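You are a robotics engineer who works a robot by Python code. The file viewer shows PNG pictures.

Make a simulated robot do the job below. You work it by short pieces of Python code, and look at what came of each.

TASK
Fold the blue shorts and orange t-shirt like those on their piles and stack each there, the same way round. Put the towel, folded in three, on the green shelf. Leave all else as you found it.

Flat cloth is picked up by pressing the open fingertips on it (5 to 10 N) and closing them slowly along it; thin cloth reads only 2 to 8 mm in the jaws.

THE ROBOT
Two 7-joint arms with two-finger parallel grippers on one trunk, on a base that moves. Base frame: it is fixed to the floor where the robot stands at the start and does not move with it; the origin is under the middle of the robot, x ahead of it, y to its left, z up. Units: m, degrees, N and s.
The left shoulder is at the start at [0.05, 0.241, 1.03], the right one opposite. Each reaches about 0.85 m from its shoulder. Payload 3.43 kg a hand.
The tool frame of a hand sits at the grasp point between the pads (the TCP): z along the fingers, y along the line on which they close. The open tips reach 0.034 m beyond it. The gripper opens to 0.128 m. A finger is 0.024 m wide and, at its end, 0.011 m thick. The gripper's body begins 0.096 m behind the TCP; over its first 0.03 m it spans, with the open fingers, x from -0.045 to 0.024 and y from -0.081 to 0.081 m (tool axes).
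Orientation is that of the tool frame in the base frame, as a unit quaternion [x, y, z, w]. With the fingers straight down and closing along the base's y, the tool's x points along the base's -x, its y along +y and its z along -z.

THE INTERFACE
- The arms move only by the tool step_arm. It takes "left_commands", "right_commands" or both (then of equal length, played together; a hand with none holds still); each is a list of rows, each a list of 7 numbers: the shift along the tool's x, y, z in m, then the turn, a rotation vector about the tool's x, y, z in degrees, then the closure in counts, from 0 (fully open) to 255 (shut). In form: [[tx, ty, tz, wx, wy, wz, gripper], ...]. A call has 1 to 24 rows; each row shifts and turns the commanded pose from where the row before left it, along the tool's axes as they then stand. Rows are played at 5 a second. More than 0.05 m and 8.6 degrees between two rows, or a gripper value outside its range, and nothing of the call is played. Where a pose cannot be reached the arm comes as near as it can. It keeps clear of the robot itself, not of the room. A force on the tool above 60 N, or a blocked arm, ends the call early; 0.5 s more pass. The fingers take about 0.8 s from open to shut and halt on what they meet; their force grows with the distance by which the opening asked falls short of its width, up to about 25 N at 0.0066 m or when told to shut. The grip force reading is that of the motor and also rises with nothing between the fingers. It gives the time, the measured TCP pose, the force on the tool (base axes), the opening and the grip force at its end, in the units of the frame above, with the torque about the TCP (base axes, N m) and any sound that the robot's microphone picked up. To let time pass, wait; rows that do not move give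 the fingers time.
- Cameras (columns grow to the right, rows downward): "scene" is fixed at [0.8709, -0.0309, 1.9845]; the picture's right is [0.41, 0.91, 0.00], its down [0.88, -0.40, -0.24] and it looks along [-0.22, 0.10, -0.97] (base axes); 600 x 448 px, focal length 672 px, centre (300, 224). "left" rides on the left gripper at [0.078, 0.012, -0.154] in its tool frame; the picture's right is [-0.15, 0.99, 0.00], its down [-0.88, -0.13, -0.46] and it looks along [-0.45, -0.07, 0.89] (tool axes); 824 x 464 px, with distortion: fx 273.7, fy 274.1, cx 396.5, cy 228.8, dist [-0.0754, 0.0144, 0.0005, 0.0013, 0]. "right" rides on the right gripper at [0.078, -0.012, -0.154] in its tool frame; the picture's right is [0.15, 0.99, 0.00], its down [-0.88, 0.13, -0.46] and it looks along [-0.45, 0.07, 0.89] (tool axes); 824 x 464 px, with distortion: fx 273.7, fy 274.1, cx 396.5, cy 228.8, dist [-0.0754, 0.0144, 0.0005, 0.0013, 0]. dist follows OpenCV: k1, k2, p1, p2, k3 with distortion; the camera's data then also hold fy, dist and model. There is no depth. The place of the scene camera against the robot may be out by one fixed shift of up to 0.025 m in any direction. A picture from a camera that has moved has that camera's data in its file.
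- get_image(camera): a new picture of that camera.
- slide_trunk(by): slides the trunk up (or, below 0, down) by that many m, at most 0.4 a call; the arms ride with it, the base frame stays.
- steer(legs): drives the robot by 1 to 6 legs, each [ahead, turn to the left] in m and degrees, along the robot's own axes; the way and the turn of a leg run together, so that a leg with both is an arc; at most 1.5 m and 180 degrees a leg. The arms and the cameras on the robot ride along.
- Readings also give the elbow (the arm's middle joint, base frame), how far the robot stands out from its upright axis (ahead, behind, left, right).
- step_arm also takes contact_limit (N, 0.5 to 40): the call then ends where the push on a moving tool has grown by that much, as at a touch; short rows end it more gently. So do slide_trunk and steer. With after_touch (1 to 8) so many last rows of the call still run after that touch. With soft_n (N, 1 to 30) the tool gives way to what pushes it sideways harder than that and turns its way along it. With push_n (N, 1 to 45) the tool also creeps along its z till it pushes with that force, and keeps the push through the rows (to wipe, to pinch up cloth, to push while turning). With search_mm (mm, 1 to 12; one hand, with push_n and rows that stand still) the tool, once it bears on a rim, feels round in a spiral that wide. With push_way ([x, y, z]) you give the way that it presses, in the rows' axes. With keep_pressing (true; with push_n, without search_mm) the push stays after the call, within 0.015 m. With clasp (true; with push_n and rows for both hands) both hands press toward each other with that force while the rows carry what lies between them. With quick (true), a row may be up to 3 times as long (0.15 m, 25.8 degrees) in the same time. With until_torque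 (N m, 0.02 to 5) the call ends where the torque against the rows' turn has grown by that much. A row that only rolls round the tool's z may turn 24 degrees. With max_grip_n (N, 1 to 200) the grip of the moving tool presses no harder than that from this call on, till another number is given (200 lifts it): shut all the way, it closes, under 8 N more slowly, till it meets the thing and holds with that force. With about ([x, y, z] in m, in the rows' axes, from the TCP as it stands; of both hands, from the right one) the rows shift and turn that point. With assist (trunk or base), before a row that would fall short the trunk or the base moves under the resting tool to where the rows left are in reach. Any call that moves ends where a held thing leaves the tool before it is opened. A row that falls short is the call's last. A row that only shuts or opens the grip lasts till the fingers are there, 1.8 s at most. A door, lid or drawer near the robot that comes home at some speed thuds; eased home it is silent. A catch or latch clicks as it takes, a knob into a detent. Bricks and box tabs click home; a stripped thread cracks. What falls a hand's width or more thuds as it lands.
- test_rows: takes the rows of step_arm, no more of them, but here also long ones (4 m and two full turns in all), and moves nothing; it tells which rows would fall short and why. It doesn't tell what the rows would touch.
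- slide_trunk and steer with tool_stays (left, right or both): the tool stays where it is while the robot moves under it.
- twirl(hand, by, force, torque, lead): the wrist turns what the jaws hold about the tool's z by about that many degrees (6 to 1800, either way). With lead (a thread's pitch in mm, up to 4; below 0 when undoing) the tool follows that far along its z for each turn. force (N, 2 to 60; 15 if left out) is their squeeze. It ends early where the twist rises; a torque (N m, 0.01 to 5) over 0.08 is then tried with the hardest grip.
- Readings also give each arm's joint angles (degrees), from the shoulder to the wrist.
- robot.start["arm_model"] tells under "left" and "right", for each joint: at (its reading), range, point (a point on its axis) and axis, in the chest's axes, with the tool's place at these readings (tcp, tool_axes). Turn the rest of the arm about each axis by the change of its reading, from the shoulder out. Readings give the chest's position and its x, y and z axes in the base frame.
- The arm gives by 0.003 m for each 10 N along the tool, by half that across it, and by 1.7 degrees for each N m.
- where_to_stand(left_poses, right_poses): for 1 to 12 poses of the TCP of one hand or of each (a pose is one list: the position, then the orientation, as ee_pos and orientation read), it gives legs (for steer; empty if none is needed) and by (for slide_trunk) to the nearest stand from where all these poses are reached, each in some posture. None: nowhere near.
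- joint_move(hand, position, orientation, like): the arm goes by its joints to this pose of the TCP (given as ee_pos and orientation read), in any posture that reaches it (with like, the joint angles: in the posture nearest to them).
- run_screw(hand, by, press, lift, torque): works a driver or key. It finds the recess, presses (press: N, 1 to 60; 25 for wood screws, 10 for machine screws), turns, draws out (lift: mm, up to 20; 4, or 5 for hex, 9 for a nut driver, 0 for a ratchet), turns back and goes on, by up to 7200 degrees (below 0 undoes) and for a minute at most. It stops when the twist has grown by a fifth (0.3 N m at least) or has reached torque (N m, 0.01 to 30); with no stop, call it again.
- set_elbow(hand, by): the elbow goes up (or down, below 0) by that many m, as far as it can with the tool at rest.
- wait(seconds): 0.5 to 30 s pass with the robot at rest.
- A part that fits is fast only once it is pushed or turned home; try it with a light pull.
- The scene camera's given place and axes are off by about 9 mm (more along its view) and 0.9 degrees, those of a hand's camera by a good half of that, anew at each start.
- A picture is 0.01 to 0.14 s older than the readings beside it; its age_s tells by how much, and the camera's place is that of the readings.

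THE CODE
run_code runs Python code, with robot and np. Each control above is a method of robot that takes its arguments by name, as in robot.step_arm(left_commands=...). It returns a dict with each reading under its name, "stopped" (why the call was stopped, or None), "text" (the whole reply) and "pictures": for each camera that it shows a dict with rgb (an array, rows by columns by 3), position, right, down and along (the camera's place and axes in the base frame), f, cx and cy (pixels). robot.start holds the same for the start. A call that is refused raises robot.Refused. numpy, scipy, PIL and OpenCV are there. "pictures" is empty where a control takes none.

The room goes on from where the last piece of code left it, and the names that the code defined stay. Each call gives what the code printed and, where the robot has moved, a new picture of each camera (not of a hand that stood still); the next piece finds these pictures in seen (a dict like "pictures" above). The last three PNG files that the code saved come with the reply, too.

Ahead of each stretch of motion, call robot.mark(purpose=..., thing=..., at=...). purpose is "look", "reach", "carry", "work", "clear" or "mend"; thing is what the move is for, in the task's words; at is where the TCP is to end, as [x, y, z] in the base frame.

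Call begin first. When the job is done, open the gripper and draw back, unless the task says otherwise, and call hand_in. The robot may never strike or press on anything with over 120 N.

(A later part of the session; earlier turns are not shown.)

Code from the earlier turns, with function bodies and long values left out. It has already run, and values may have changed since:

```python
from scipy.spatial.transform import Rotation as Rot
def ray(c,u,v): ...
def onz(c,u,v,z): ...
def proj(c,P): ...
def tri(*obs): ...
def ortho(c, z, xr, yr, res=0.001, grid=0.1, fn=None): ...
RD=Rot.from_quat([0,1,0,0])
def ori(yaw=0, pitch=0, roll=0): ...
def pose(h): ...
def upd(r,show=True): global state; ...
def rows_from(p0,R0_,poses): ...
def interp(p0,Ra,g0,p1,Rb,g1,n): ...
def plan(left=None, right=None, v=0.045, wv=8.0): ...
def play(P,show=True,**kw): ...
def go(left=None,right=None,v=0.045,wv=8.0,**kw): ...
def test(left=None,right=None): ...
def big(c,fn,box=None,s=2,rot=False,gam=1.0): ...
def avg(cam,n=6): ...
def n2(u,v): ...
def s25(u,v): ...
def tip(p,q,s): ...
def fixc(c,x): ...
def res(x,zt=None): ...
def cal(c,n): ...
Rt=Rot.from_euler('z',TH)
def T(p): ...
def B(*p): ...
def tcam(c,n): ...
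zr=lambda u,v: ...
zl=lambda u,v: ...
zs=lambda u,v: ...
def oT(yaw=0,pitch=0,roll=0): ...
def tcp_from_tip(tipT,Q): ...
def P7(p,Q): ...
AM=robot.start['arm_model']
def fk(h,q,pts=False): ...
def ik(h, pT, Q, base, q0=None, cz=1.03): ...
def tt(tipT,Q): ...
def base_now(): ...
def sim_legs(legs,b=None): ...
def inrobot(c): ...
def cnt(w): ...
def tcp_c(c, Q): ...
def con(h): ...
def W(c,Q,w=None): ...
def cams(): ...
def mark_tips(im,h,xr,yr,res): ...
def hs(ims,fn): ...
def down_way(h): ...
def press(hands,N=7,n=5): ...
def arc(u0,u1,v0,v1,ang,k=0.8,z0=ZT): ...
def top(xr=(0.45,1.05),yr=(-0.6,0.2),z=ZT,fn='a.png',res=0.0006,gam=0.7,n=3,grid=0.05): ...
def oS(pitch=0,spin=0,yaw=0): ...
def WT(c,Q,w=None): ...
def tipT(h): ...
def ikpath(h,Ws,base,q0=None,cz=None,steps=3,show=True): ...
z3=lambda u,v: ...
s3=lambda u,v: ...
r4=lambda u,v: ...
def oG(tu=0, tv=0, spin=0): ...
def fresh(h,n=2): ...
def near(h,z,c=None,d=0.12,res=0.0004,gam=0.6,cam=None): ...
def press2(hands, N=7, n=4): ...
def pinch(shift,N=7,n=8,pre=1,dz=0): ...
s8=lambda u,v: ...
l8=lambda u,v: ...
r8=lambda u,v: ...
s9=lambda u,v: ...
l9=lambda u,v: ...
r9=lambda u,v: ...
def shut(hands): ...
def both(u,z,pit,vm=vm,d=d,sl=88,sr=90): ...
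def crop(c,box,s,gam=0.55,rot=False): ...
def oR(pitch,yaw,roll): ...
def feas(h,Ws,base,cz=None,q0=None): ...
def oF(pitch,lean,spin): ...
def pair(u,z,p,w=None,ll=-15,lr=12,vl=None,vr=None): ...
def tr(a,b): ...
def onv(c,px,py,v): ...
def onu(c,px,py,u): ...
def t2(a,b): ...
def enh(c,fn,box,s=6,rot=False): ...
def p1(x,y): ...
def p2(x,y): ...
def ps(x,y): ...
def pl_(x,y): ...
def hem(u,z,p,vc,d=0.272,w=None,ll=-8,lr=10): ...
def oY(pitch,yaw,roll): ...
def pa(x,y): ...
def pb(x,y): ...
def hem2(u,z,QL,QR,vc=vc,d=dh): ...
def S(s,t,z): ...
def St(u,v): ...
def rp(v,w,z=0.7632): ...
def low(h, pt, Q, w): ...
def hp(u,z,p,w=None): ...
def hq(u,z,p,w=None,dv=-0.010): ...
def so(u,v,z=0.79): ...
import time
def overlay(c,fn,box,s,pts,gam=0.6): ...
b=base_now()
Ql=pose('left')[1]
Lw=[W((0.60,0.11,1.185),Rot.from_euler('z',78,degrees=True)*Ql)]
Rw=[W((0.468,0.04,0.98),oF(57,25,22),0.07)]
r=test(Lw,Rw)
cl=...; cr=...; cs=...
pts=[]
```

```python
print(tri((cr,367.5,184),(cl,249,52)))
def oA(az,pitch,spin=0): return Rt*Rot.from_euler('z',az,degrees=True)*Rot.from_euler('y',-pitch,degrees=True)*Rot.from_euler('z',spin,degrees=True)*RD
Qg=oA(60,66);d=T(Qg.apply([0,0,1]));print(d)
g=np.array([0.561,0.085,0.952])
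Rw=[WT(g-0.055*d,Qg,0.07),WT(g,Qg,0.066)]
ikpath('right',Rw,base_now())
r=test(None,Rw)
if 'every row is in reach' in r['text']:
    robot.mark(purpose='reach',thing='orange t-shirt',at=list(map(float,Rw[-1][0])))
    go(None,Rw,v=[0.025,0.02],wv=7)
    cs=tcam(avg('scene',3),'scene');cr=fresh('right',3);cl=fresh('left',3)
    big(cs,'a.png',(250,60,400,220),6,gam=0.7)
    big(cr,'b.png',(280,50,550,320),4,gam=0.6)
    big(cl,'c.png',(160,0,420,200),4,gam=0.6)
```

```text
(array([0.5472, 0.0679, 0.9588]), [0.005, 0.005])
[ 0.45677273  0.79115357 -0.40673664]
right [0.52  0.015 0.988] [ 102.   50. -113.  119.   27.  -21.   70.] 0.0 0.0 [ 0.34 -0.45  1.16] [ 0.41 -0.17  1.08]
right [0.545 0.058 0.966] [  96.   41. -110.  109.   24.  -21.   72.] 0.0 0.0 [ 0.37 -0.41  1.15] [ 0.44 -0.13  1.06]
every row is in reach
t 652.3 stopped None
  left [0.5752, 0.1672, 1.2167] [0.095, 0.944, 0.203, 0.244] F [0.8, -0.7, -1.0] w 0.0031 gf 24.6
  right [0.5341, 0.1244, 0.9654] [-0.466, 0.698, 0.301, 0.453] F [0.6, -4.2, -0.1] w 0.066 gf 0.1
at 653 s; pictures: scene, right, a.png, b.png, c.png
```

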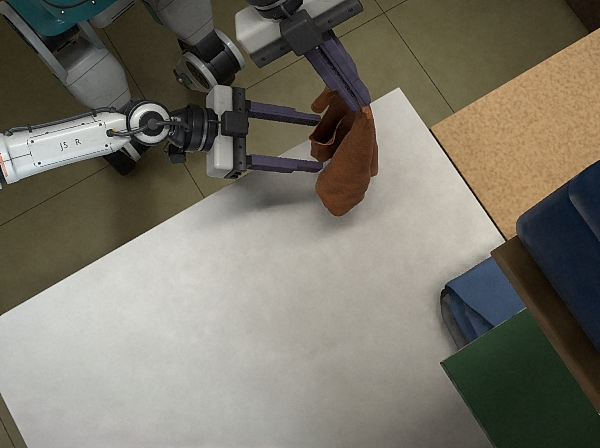

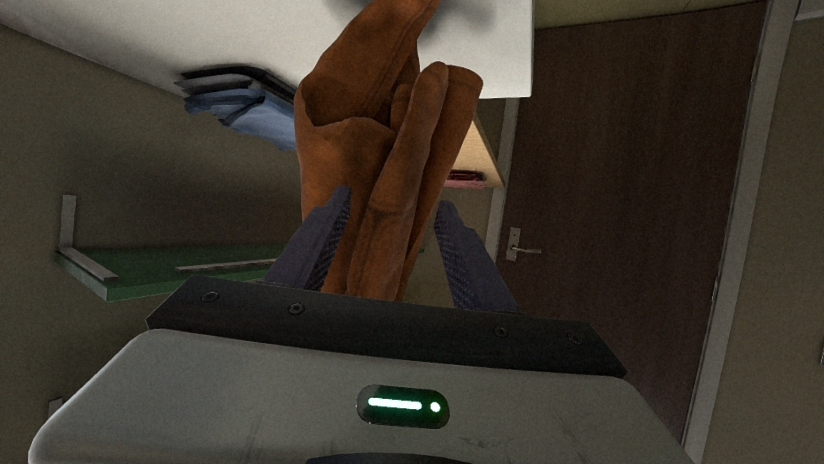

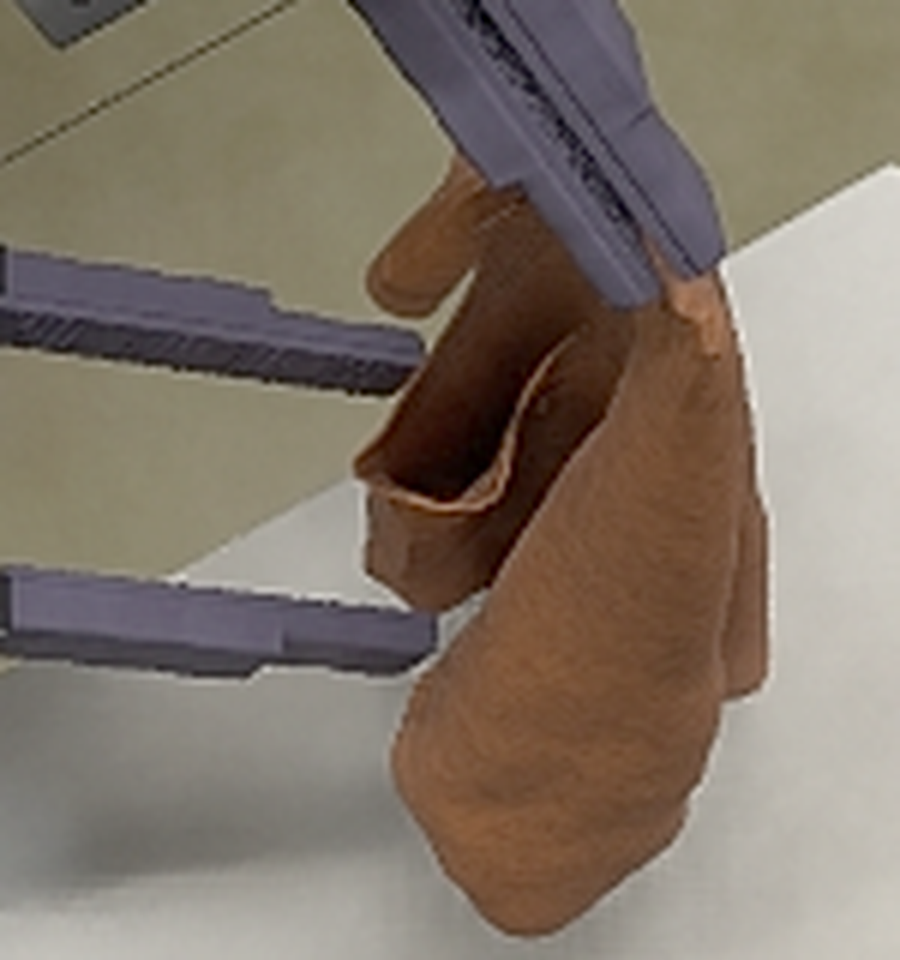

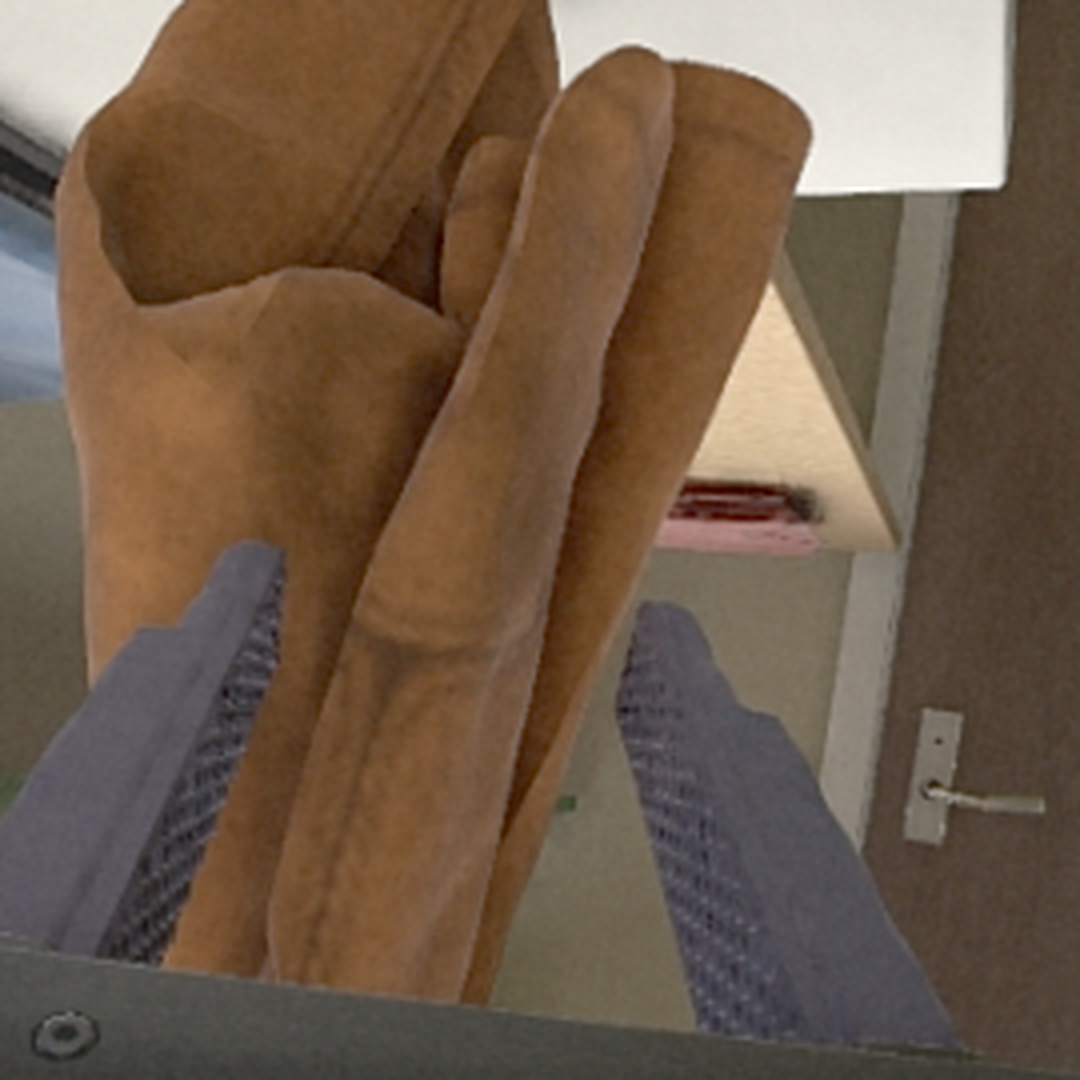

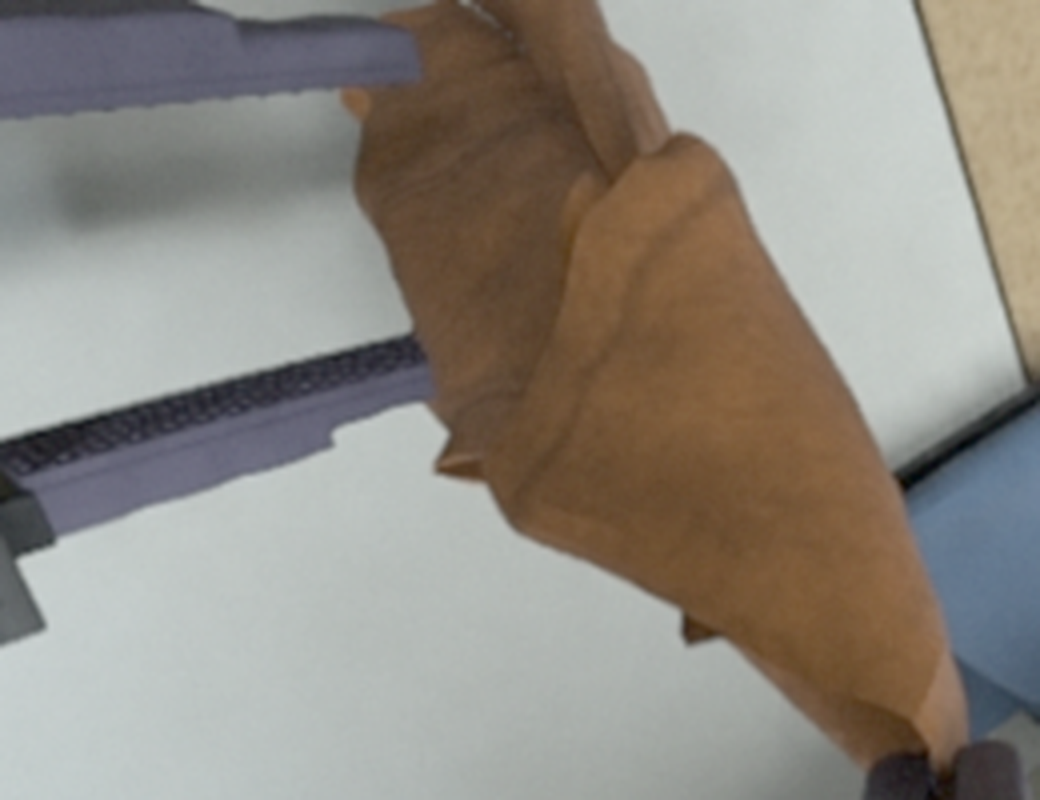

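```python
g2=g+0.006*d+[0,0,-0.003]
robot.mark(purpose='reach',thing='orange t-shirt',at=list(map(float,WT(g2,Qg)[0])))
go(None,[WT(g2,Qg,0.0)],v=0.002)
shut(['right'])
cr=fresh('right',2);big(cr,'b.png',(280,50,550,320),3,gam=0.6)
b=base_now()
Lw=[W(con('left'),pose('left')[1]),W((0.56,0.10,1.21),oF(35,-12,-55)),W((0.52,0.06,1.22),oF(35,-20,-90))]
Rw=[W(con('right'),pose('right')[1]),W((0.54,-0.05,1.06),oF(45,35,65)),W((0.52,-0.19,1.22),oF(35,20,90))]
ikpath('left',Lw,b);ikpath('right',Rw,b)
```

```text
t 653.9 stopped None
  left [0.5753, 0.1674, 1.2166] [0.094, 0.944, 0.203, 0.243] F [0.8, -0.7, -1.2] w 0.0031 gf 25.3
  right [0.5369, 0.1299, 0.9604] [-0.463, 0.701, 0.298, 0.454] F [1.5, -5.7, 0.9] w 0.0027 gf 24.9
t 654.4 stopped None
  left [0.5752, 0.1673, 1.2167] [0.094, 0.944, 0.203, 0.243] F [0.8, -0.6, -1.2] w 0.0031 gf 24.8
  right [0.5359, 0.1298, 0.9607] [-0.463, 0.7, 0.299, 0.454] F [2.2, -5.5, -0.6] w 0.0027 gf 24.1
left [0.591 0.096 1.217] [ 129.   -6. -105.   45.   97.  -88.   16.] 0.0 0.0 [0.23 0.2  1.32] [0.47 0.03 1.41]
left [0.545 0.097 1.243] [127.  18. -90.  68. 106. -78. -17.] 0.0 0.0 [0.2  0.32 1.31] [0.41 0.15 1.43]
left [0.499 0.06  1.25 ] [125.  23. -84.  79. 108. -76. -46.] 0.0 0.0 [0.19 0.34 1.3 ] [0.37 0.14 1.43]
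right [0.548 0.063 0.961] [  92.   40. -106.  108.   27.  -22.   66.] 0.0 0.0 [ 0.37 -0.41  1.13] [ 0.44 -0.12  1.06]
right [ 0.519 -0.061  1.088] [ 138.   52. -125.  124.   74.  -36.   19.] 0.0 0.0 [ 0.28 -0.48  1.27] [ 0.38 -0.2   1.22]
right [ 0.499 -0.19   1.25 ] [ 154.   56. -112.  102.  113.  -79.  -37.] 0.0 0.0 [ 0.23 -0.5   1.3 ] [ 0.37 -0.27  1.43]
at 655 s; pictures: scene, right, b.png
```

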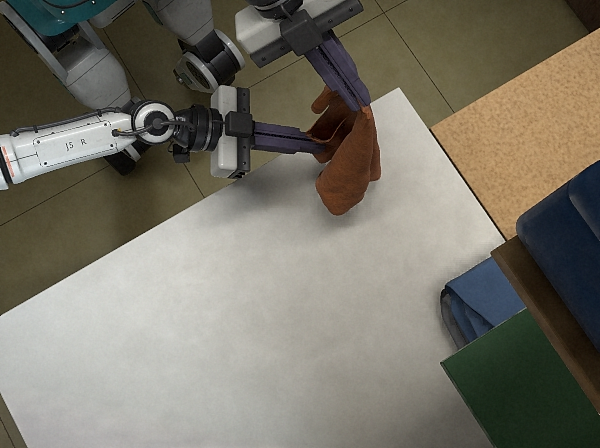

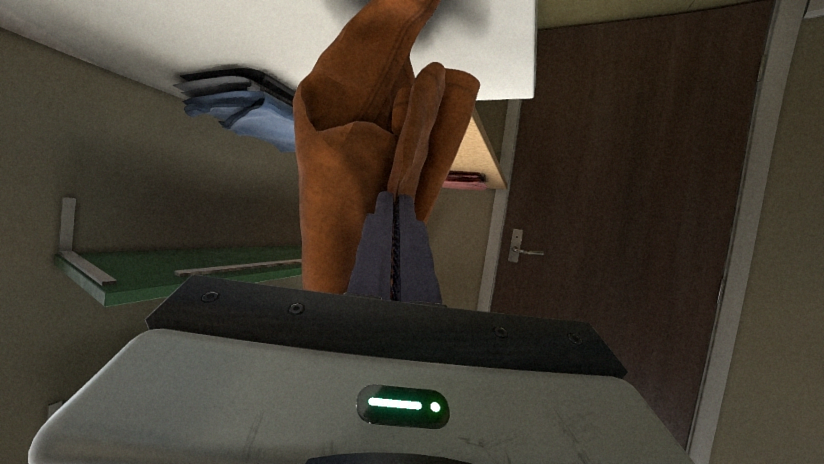

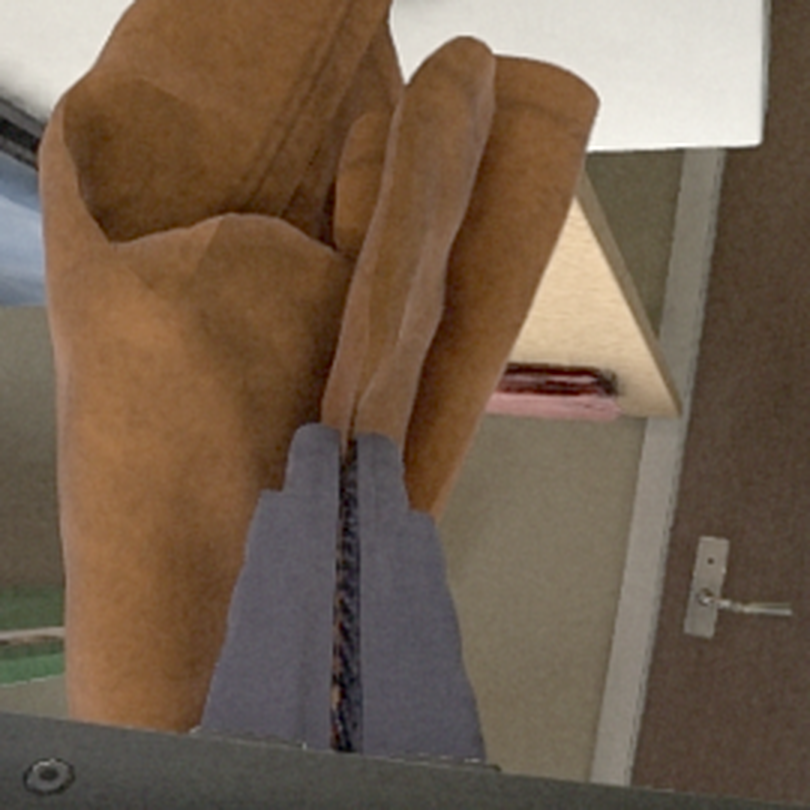

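```python
b0=base_now();legs=[[0.05,-20.7],[0.14,0]];b1=sim_legs(legs);print(b0,b1)
def back(w,b0,b1):
    # waypoint wanted with the base at b1 -> the same relative to the base at b0
    R=Rot.from_euler('z',b0[2]-b1[2],degrees=True)
    return (R.apply(np.array(w[0])-B(b1[0],b1[1],0))+B(b0[0],b0[1],0),R*w[1],w[2])
VC=-0.15;HS=0.125
def two(u,z,pitch,lean=15,hs=HS,vc=VC): return W((u,vc+hs,z),oF(pitch,-lean,-90)),W((u,vc-hs,z),oF(pitch,lean,90))
seq=[two(0.455,1.02,0),two(0.455,0.93,0),two(0.55,0.86,15),two(0.70,0.82,40),two(0.86,0.785,50)]
ikpath('left',[s[0] for s in seq],b1);ikpath('right',[s[1] for s in seq],b1)
l,r_=[back(w,b0,b1) for w in seq[0]];print(T(l[0]),T(r_[0]))
print('side fold poses')
for h,c,Q in [('left',(0.78,0.05,0.765),oF(0,0,0)),('left',(0.78,-0.165,0.79),oF(10,-25,0)),('right',(0.50,-0.01,0.765),oF(0,0,0)),('right',(0.50,-0.11,0.78),oF(0,-25,0)),
  ('right',(0.78,-0.35,0.765),oF(0,0,0)),('right',(0.78,-0.135,0.79),oF(10,25,0)),('left',(0.50,-0.29,0.765),oF(0,0,0)),('left',(0.50,-0.19,0.78),oF(0,25,0)),('left',(0.87,-0.08,0.765),oF(0,0,-90)),('right',(0.87,-0.22,0.765),oF(0,0,90))]:
    ikpath(h,[WT(c,Q)],b1)
```

```text
(np.float64(-0.013), np.float64(-0.055), 12.7) [ 0.175 -0.072 -8.   ]
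left [ 0.455 -0.028  1.056] [124.  44. -88. 133. 124. -77.   8.] 0.0 0.0 [0.48 0.33 1.26] [0.45 0.03 1.28]
left [ 0.455 -0.028  0.966] [115.  44. -98. 141. 106. -68.  13.] 0.0 0.0 [0.5  0.33 1.23] [0.45 0.03 1.19]
left [ 0.541 -0.028  0.895] [ 107.   43. -110.  138.   73.  -64.   15.] 0.0 0.0 [0.52 0.32 1.19] [0.48 0.03 1.11]
left [ 0.677 -0.028  0.848] [  95.   40. -118.  125.   32.  -61.   20.] 0.0 0.0 [0.53 0.31 1.14] [0.53 0.03 1.02]
left [ 0.833 -0.026  0.808] [  87.   32. -119.   92.   22.  -42.   16.] 0.0 0.0 [0.55 0.27 1.11] [0.66 0.04 0.95]
right [ 0.455 -0.272  1.056] [107.  57. -75. 127. 122. -93. -22.] 0.0 0.0 [ 0.33 -0.59  1.19] [ 0.45 -0.33  1.28]
right [ 0.455 -0.272  0.966] [ 97.  61. -82. 135. 108. -84. -23.] 0.0 0.0 [ 0.32 -0.6   1.15] [ 0.45 -0.33  1.19]
right [ 0.541 -0.272  0.895] [ 87.  59. -90. 131.  81. -69. -27.] 0.0 0.0 [ 0.33 -0.59  1.12] [ 0.48 -0.33  1.11]
right [ 0.677 -0.272  0.848] [ 75.  52. -93. 116.  44. -49. -23.] 0.0 0.0 [ 0.36 -0.57  1.07] [ 0.53 -0.33  1.02]
right [ 0.833 -0.274  0.808] [ 72.  33. -94.  78.  42. -28. -33.] 0.0 0.0 [ 0.43 -0.5   1.04] [ 0.66 -0.34  0.95]
[0.23329765 0.08532776 1.05594731] [ 0.31969308 -0.14331111  1.05594731]
side fold poses
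left [0.78  0.05  0.799] [  93.   24. -116.   63.  105.  -69.   43.] 0.0 0.0 [0.56 0.23 1.14] [0.78 0.05 1.04]
left [ 0.775 -0.151  0.82 ] [  89.   16. -108.   66.  103.  -47.   52.] 0.0 0.0 [0.57 0.18 1.12] [ 0.74 -0.05  1.03]
right [ 0.5   -0.01   0.799] [  85.   -7. -103.   94.   84.  -78.   94.] 0.0 0.0 [ 0.5 -0.3  1.1] [ 0.5  -0.01  1.04]
right [ 0.5   -0.096  0.811] [  89.  -11. -108.   90.   90.  -97.   94.] 0.0 0.0 [ 0.5  -0.28  1.12] [0.5  0.   1.02]
right [ 0.78  -0.35   0.799] [ 79.  11. -81.  32.  79. -84.  13.] 0.0 0.0 [ 0.49 -0.4   1.07] [ 0.78 -0.35  1.04]
right [ 0.775 -0.149  0.82 ] [ 75.  12. -80.  55.  90. -66.  28.] 0.0 0.0 [ 0.48 -0.4   1.05] [ 0.74 -0.25  1.03]
left [ 0.5   -0.29   0.799] [  90.  -20. -108.   71.   95.  -73.   98.] 0.0 0.0 [ 0.52 -0.    1.12] [ 0.5  -0.29  1.04]
left [ 0.5   -0.204  0.811] [  73.  -20.  -92.   67.   76. -112.   96.] 1.7 0.2 [ 0.51 -0.    1.04] [ 0.5  -0.3   1.03]
left [ 0.87  -0.08   0.799] [ 82. -10. -97.   8.  94. -76. -65.] 33.0 4.8 [0.54 0.05 1.08] [ 0.82 -0.06  1.04]
right [ 0.87  -0.22   0.799] [  83.  -13. -122.    7.  119.  -72.  -78.] 51.2 7.4 [ 0.5  -0.27  1.08] [ 0.79 -0.23  1.04]
at 655 s; pictures: none, as the robot has not moved
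```

```python
legs=[[0.04,-33],[0.12,0],[0.13,18]];b1=sim_legs(legs);print(b0,b1)
VC=-0.125
def two(u,z,pitch,lean=15,hs=HS,vc=None):
    vc=VC if vc is None else vc
    return W((u,vc+hs,z),oF(pitch,-lean,-90)),W((u,vc-hs,z),oF(pitch,lean,90))
seq=[two(0.575,0.93,-5,10),two(0.70,0.83,-10,10),two(0.845,0.775,-5,5)]
ikpath('left',[s[0] for s in seq],b1);ikpath('right',[s[1] for s in seq],b1)
l,r_=[back(w,b0,b1) for w in seq[0]];print(T(l[0]),T(r_[0]))
for k in range(1,4):
    bb=sim_legs(legs[:k]);print(bb,[T(back(w,bb,b1)[0]).round(3) for w in seq[0]])
print('side fold poses')
for h,c,Q in [('left',(0.76,VC+.2,0.765),oF(0,0,0)),('left',(0.76,VC-.015,0.79),oF(0,-25,0)),('right',(0.50,VC+.14,0.765),oF(0,0,0)),('right',(0.50,VC+.04,0.78),oF(0,-25,0)),
  ('right',(0.76,VC-.2,0.765),oF(0,0,0)),('right',(0.76,VC+.015,0.79),oF(0,25,0)),('left',(0.50,VC-.14,0.765),oF(0,0,0)),('left',(0.50,VC-.04,0.78),oF(0,25,0)),('left',(0.87,VC+.07,0.765),oF(0,0,-90)),('right',(0.87,VC-.07,0.765),oF(0,0,90))]:
    ikpath(h,[WT(c,Q)],b1)
```

```text
(np.float64(-0.013), np.float64(-0.055), 12.7) [ 0.266 -0.125 -2.3  ]
left [ 0.578 -0.004  0.965] [ 117.   49. -104.  131.  114.  -75.  -10.] 0.0 0.0 [0.53 0.33 1.22] [0.6  0.04 1.2 ]
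left [ 0.706 -0.004  0.865] [ 100.   38. -110.   98.  110.  -72.  -33.] 0.0 0.0 [0.59 0.28 1.17] [0.75 0.04 1.09]
left [ 0.848 -0.002  0.809] [  90.   18. -110.   56.  109.  -75.  -54.] 0.0 0.0 [0.63 0.18 1.12] [0.87 0.02 1.04]
right [ 0.578 -0.246  0.965] [102.  44. -89. 126. 109. -83.  -9.] 0.0 0.0 [ 0.53 -0.58  1.18] [ 0.6  -0.29  1.2 ]
right [ 0.706 -0.246  0.865] [ 90.  33. -96.  93. 104. -81. -33.] 0.0 0.0 [ 0.57 -0.53  1.13] [ 0.75 -0.29  1.09]
right [ 0.848 -0.248  0.809] [ 85.  10. -99.  46. 100. -81. -57.] 0.0 0.0 [ 0.61 -0.42  1.1 ] [ 0.87 -0.27  1.04]
[0.25720673 0.14234137 0.96515153] [ 0.31967657 -0.09079928  0.96515153]
[  0.026  -0.058 -20.3  ] [array([ 0.36 , -0.04 ,  0.965]), array([ 0.286, -0.269,  0.965])]
[  0.139  -0.099 -20.3  ] [array([ 0.473, -0.081,  0.965]), array([ 0.399, -0.31 ,  0.965])]
[ 0.266 -0.125 -2.3  ] [array([ 0.578, -0.004,  0.965]), array([ 0.578, -0.246,  0.965])]
side fold poses
left [0.76  0.075 0.799] [ 102.   38. -124.   94.   99.  -63.   54.] 0.0 0.0 [0.59 0.28 1.17] [0.76 0.08 1.04]
left [ 0.76  -0.126  0.821] [  93.   25. -112.   88.  108.  -48.   56.] 0.0 0.0 [0.62 0.22 1.14] [ 0.76 -0.03  1.03]
right [0.5   0.015 0.799] [  84.  -18. -103.   96.   83.  -80.  113.] 0.0 0.0 [ 0.6  -0.26  1.09] [0.5  0.02 1.04]
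right [ 0.5   -0.071  0.811] [  79.  -20. -102.   92.   88. -106.  112.] 0.0 0.0 [ 0.59 -0.25  1.07] [0.5  0.03 1.02]
right [ 0.76  -0.325  0.799] [  88.   35. -103.   88.   88.  -75.   52.] 0.0 0.0 [ 0.56 -0.54  1.11] [ 0.76 -0.32  1.04]
right [ 0.76  -0.124  0.821] [ 78.  21. -90.  82.  94. -63.  56.] 0.0 0.0 [ 0.59 -0.47  1.07] [ 0.76 -0.22  1.03]
left [ 0.5   -0.265  0.799] [ 102.  -20. -114.   99.   98.  -61.  117.] 0.0 0.0 [ 0.6  -0.02  1.18] [ 0.5  -0.26  1.04]
left [ 0.5   -0.179  0.811] [  93.  -20. -111.   95.  102.  -91.  114.] 0.0 0.0 [ 0.61 -0.02  1.14] [ 0.5  -0.28  1.02]
left [ 0.87  -0.055  0.799] [  87.    7. -108.   46.  101.  -75.  -50.] 0.0 0.0 [0.64 0.12 1.11] [ 0.87 -0.05  1.04]
right [ 0.87  -0.195  0.799] [ 79.  -3. -84.  32.  78. -84. -57.] 0.0 0.0 [ 0.61 -0.34  1.07] [ 0.87 -0.19  1.04]
at 655 s; pictures: none, as the robot has not moved
```

```python
Rh=Rot.from_euler('z',12,degrees=True)
Lw=[W((0.52,0.115,1.18),oF(30,-5,-50)),W((0.39,0.13,1.10),Rh*oF(15,-12,-85)),back(seq[0][0],b0,b1)]
Rw=[W((0.50,-0.03,1.04),oF(42,38,62)),W((0.43,-0.10,1.08),Rh*oF(15,15,85)),back(seq[0][1],b0,b1)]
print([np.linalg.norm(l[0]+l[1].apply([0,0,.034])-r[0]-r[1].apply([0,0,.034])).round(3) for l,r in zip(Lw,Rw)])
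r=test(Lw,Rw)
if 'every row is in reach' in r['text']:
    robot.mark(purpose='carry',thing='orange t-shirt',at=list(map(float,Rw[-1][0])))
    go(Lw,Rw,v=0.03,wv=7)
    time.sleep(1.5)
    cs=tcam(avg('scene',3),'scene');cr=fresh('right',2);cl=fresh('left',2)
    big(cs,'a.png',(100,0,420,200),3.5,gam=0.7)
```

```text
[np.float64(0.188), np.float64(0.211), np.float64(0.23)]
every row is in reach
t 659.0 stopped None
  left [0.238, 0.1744, 0.9644] [0.553, 0.827, -0.085, 0.051] F [0.1, -0.4, -1.0] w 0.0031 gf 25.4
  right [0.3269, -0.0503, 0.9633] [0.822, -0.561, -0.094, -0.015] F [0.5, 1.6, -0.4] w 0.0027 gf 25.7
at 661 s; pictures: scene, right, left, a.png
```

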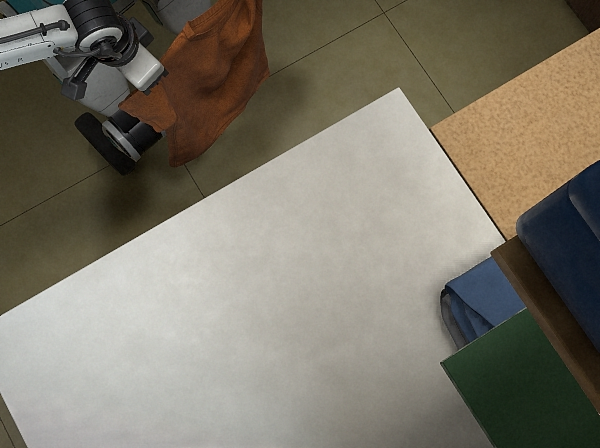

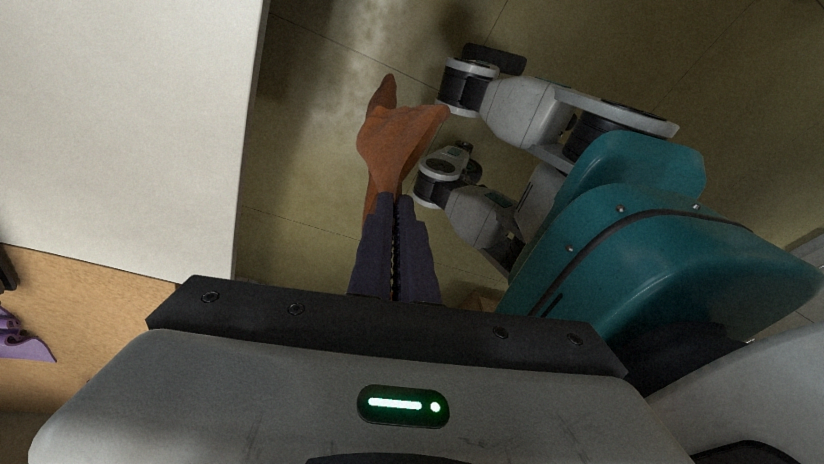

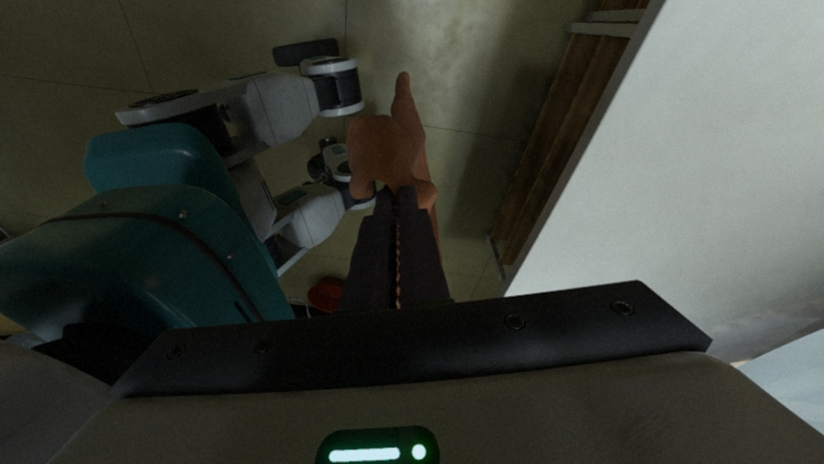

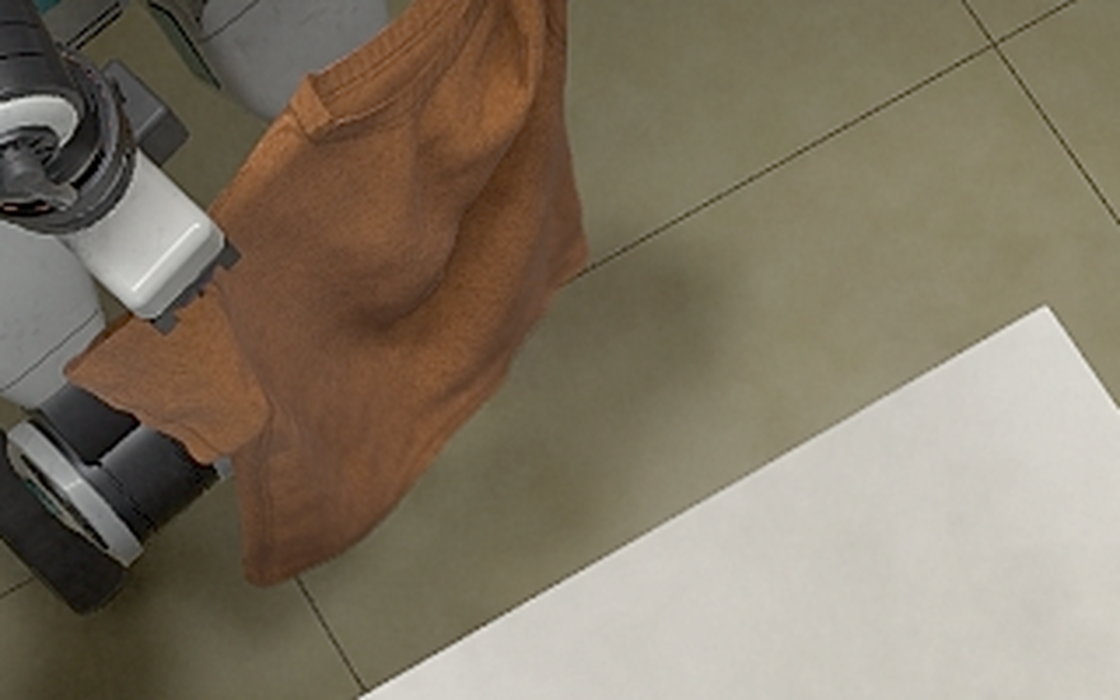

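```python
b0=base_now();legs=[[0.04,-33],[0.12,0],[0.13,19]];print(b0,sim_legs(legs))
robot.mark(purpose='carry',thing='orange t-shirt',at=list(map(float,seq[0][0][0])))
r=upd(robot.steer(legs=legs));print(base_now(),con('left'),con('right'))
cs=top((0.35,0.95),(-0.5,0.25),res=0.0008)
```

```text
(np.float64(-0.013), np.float64(-0.055), 12.7) [ 0.266 -0.123 -1.3  ]
t 665.8 stopped None
  left [0.5734, 0.085, 0.9654] [0.641, 0.762, -0.09, 0.041] F [-0.3, 0.2, -1.1] w 0.0031 gf 25.2
  right [0.6125, -0.1536, 0.9644] [0.756, -0.647, -0.093, -0.025] F [0.8, 2.3, -0.2] w 0.0027 gf 24.8
(np.float64(0.276), np.float64(-0.121), 0.3) [0.5763 0.0184 0.9302] [ 0.5863 -0.2319  0.9292]
at 666 s; pictures: scene, right, left, a.png
```

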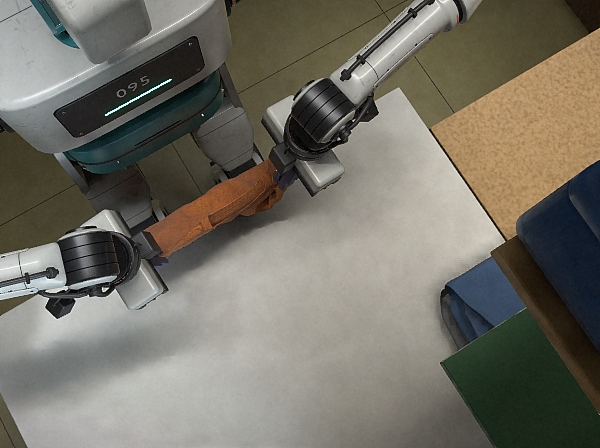

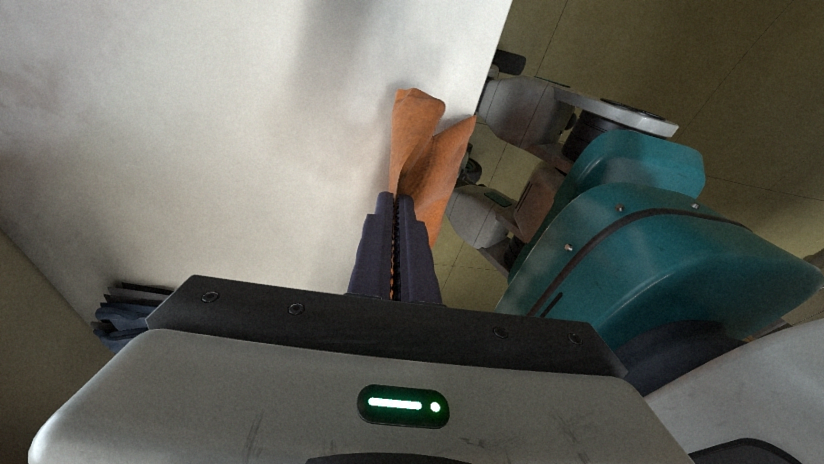

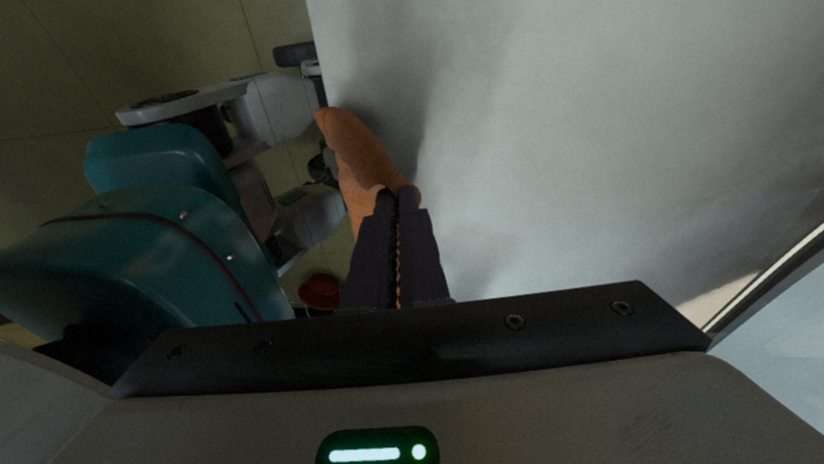

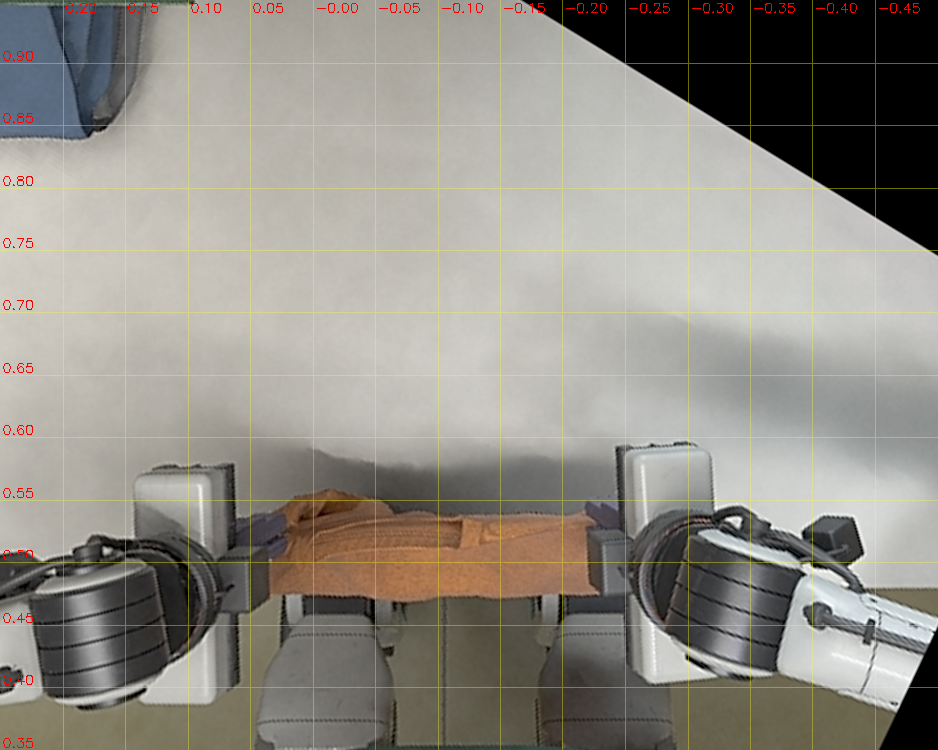

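```python
big(cs,'a.png',(130,130,320,280),6,gam=0.7)
cl=fresh('left',3);big(cl,'b.png',(290,80,460,260),5,gam=0.5)
```

```text
at 668 s; pictures: a.png, b.png
```

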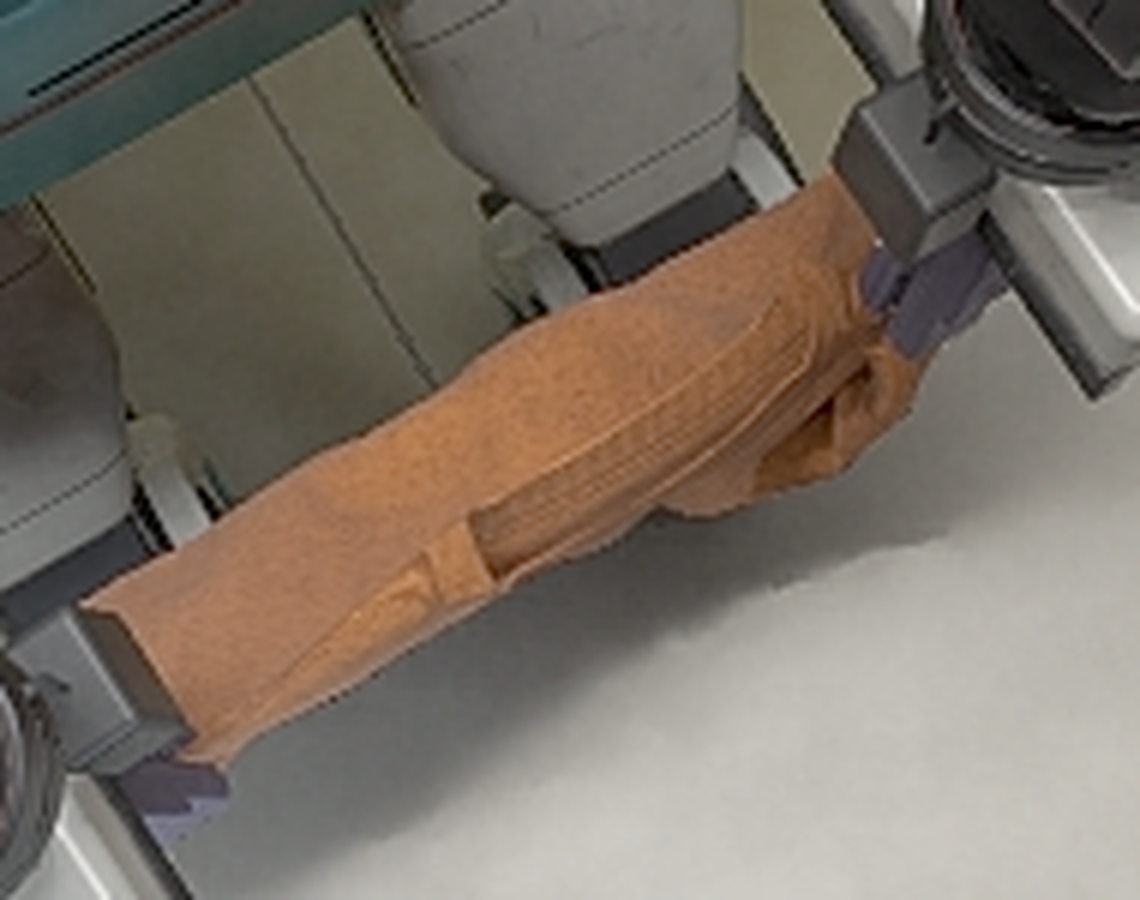

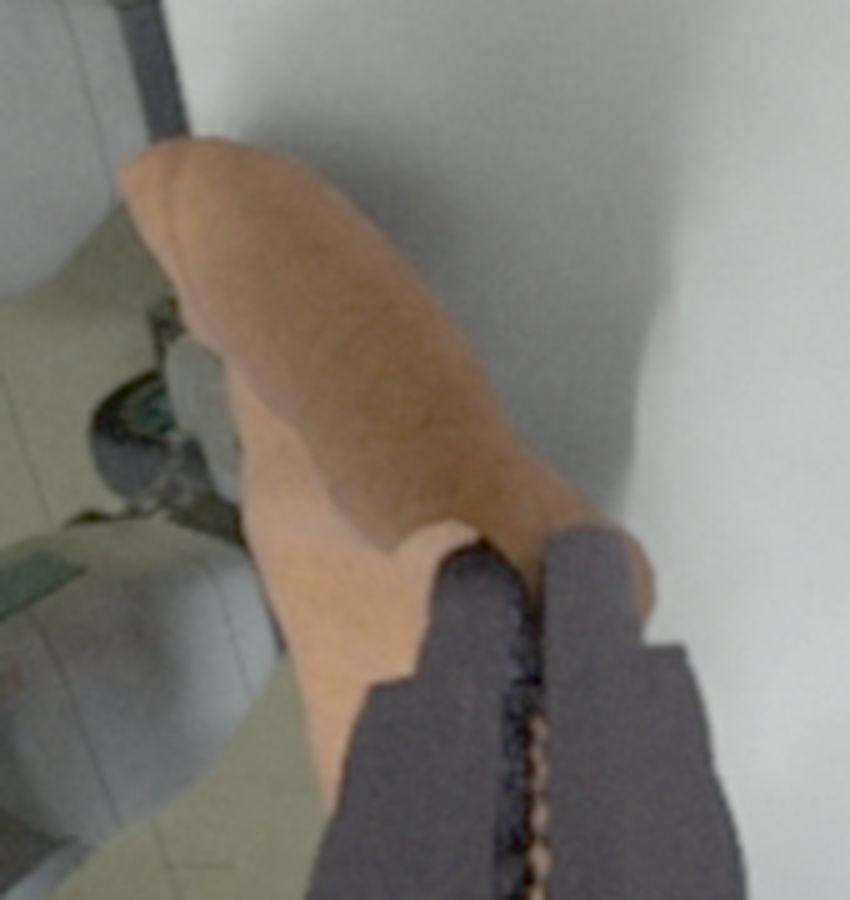

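```python
VC=-0.145
sq=[two(0.61,0.87,-8,8,0.126),two(0.70,0.81,-12,6,0.126),two(0.81,0.782,-12,4,0.126)]
Lw=[s[0] for s in sq];Rw=[s[1] for s in sq]
r=test(Lw,Rw)
if 'every row is in reach' in r['text']:
    robot.mark(purpose='carry',thing='orange t-shirt',at=list(map(float,Rw[-1][0])))
    go(Lw,Rw,v=0.022)
    cs=top((0.40,0.95),(-0.45,0.2),res=0.0006)
```

```text
every row is in reach
t 671.3 stopped None
  left [0.8129, 0.0781, 0.8161] [0.653, 0.748, -0.104, -0.043] F [0.6, -1.2, 0.7] w 0.0031 gf 24.8
  right [0.8433, -0.166, 0.8153] [0.742, -0.66, -0.099, 0.054] F [0.8, 2.9, -1.7] w 0.0027 gf 25.0
at 672 s; pictures: scene, right, left, a.png
```

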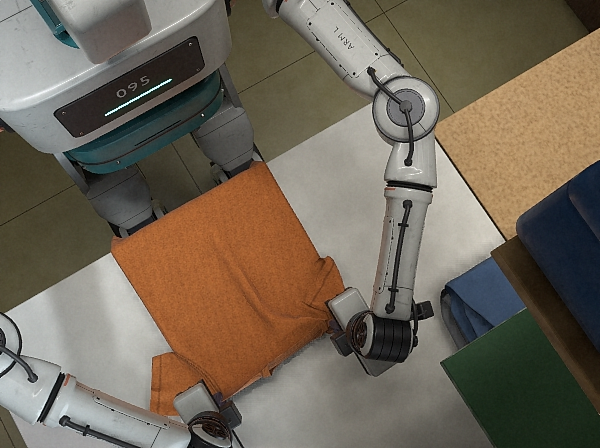

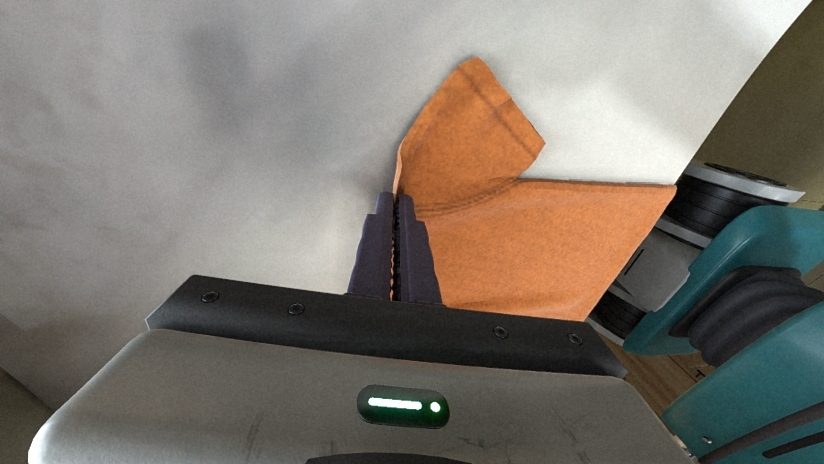

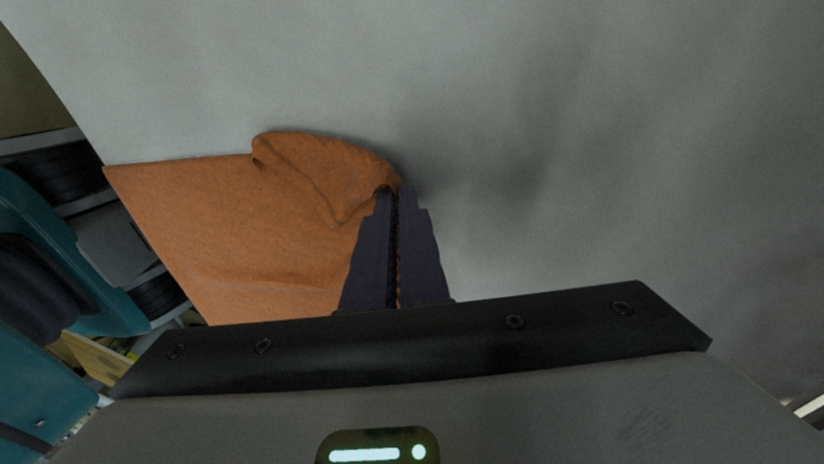

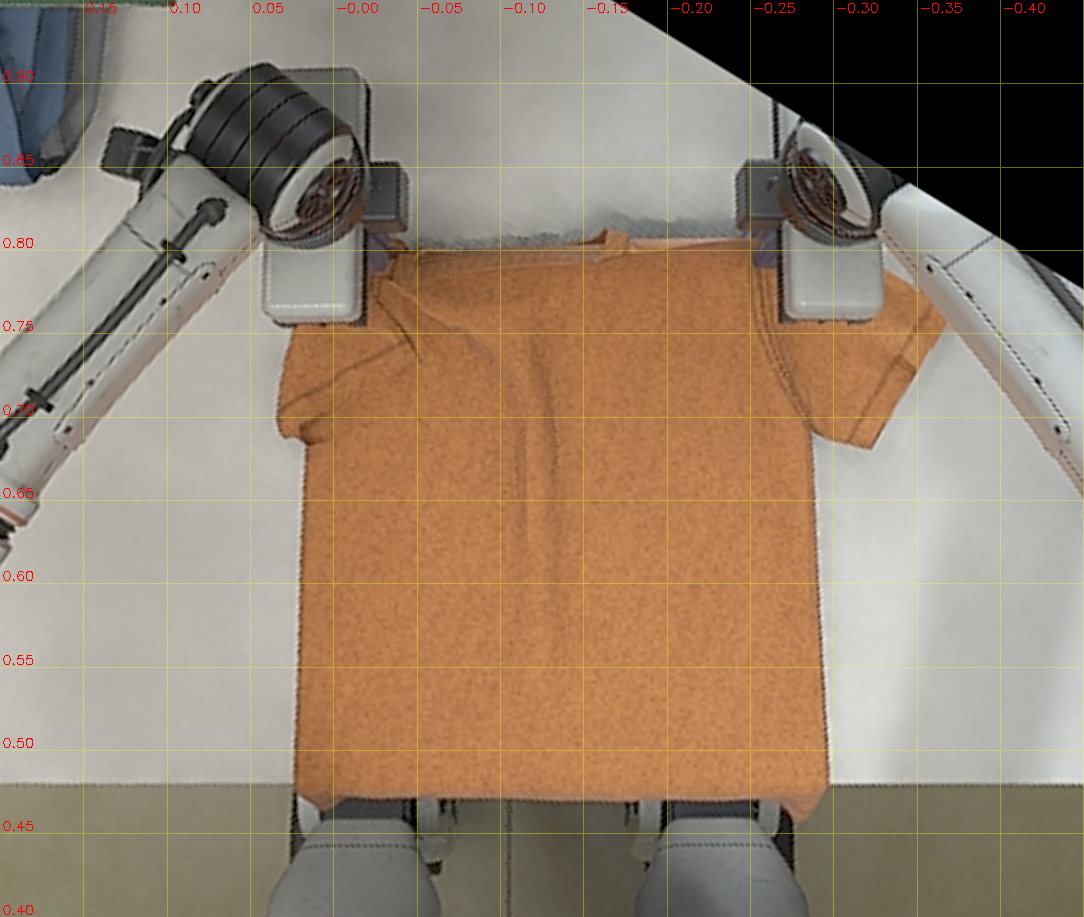

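```python
Lw=[W((0.847,-0.043,0.771),oF(-12,-3,-90))];Rw=[W((0.847,-0.283,0.771),oF(-12,3,90))]
r=test(Lw,Rw)
if 'every row is in reach' in r['text']:
    robot.mark(purpose='carry',thing='orange t-shirt',at=list(map(float,Rw[-1][0])))
    go(Lw,Rw,v=0.015)
    Lw=[W((0.852,-0.043,0.773),oF(-10,-3,-90),0.025),W((0.865,-0.043,0.785),oF(-5,-3,-90),0.035),W((0.86,0.03,0.87),oF(15,-10,-75),0.045)]
    Rw=[W((0.852,-0.283,0.773),oF(-10,3,90),0.025),W((0.865,-0.283,0.785),oF(-5,3,90),0.035),W((0.78,-0.36,0.88),oF(15,10,70),0.045)]
    robot.mark(purpose='clear',thing='orange t-shirt',at=list(map(float,Rw[-1][0])))
    go(Lw,Rw,v=[0.002,0.008,0.035])
    cs=top((0.40,0.95),(-0.45,0.2),res=0.0006)
    cl=fresh('left',3);big(cl,'b.png',(150,40,560,330),2.6,gam=0.55)
```

```text
every row is in reach
t 673.3 stopped None
  left [0.8533, 0.062, 0.8062] [0.658, 0.746, -0.095, -0.049] F [0.4, -0.2, 1.6] w 0.0031 gf 24.9
  right [0.8825, -0.1751, 0.8054] [0.742, -0.662, -0.086, 0.063] F [-0.2, 3.1, 0.2] w 0.0027 gf 24.9
t 676.5 stopped None
  left [0.8449, 0.1292, 0.903] [0.562, 0.812, 0.023, 0.156] F [0.1, 0.8, -0.6] w 0.0462 gf 0.1
  right [0.8127, -0.2581, 0.9143] [-0.626, 0.764, 0.007, 0.157] F [-0.2, -2.2, -1.7] w 0.0456 gf 0.1
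at 677 s; pictures: scene, right, left, a.png, b.png
```

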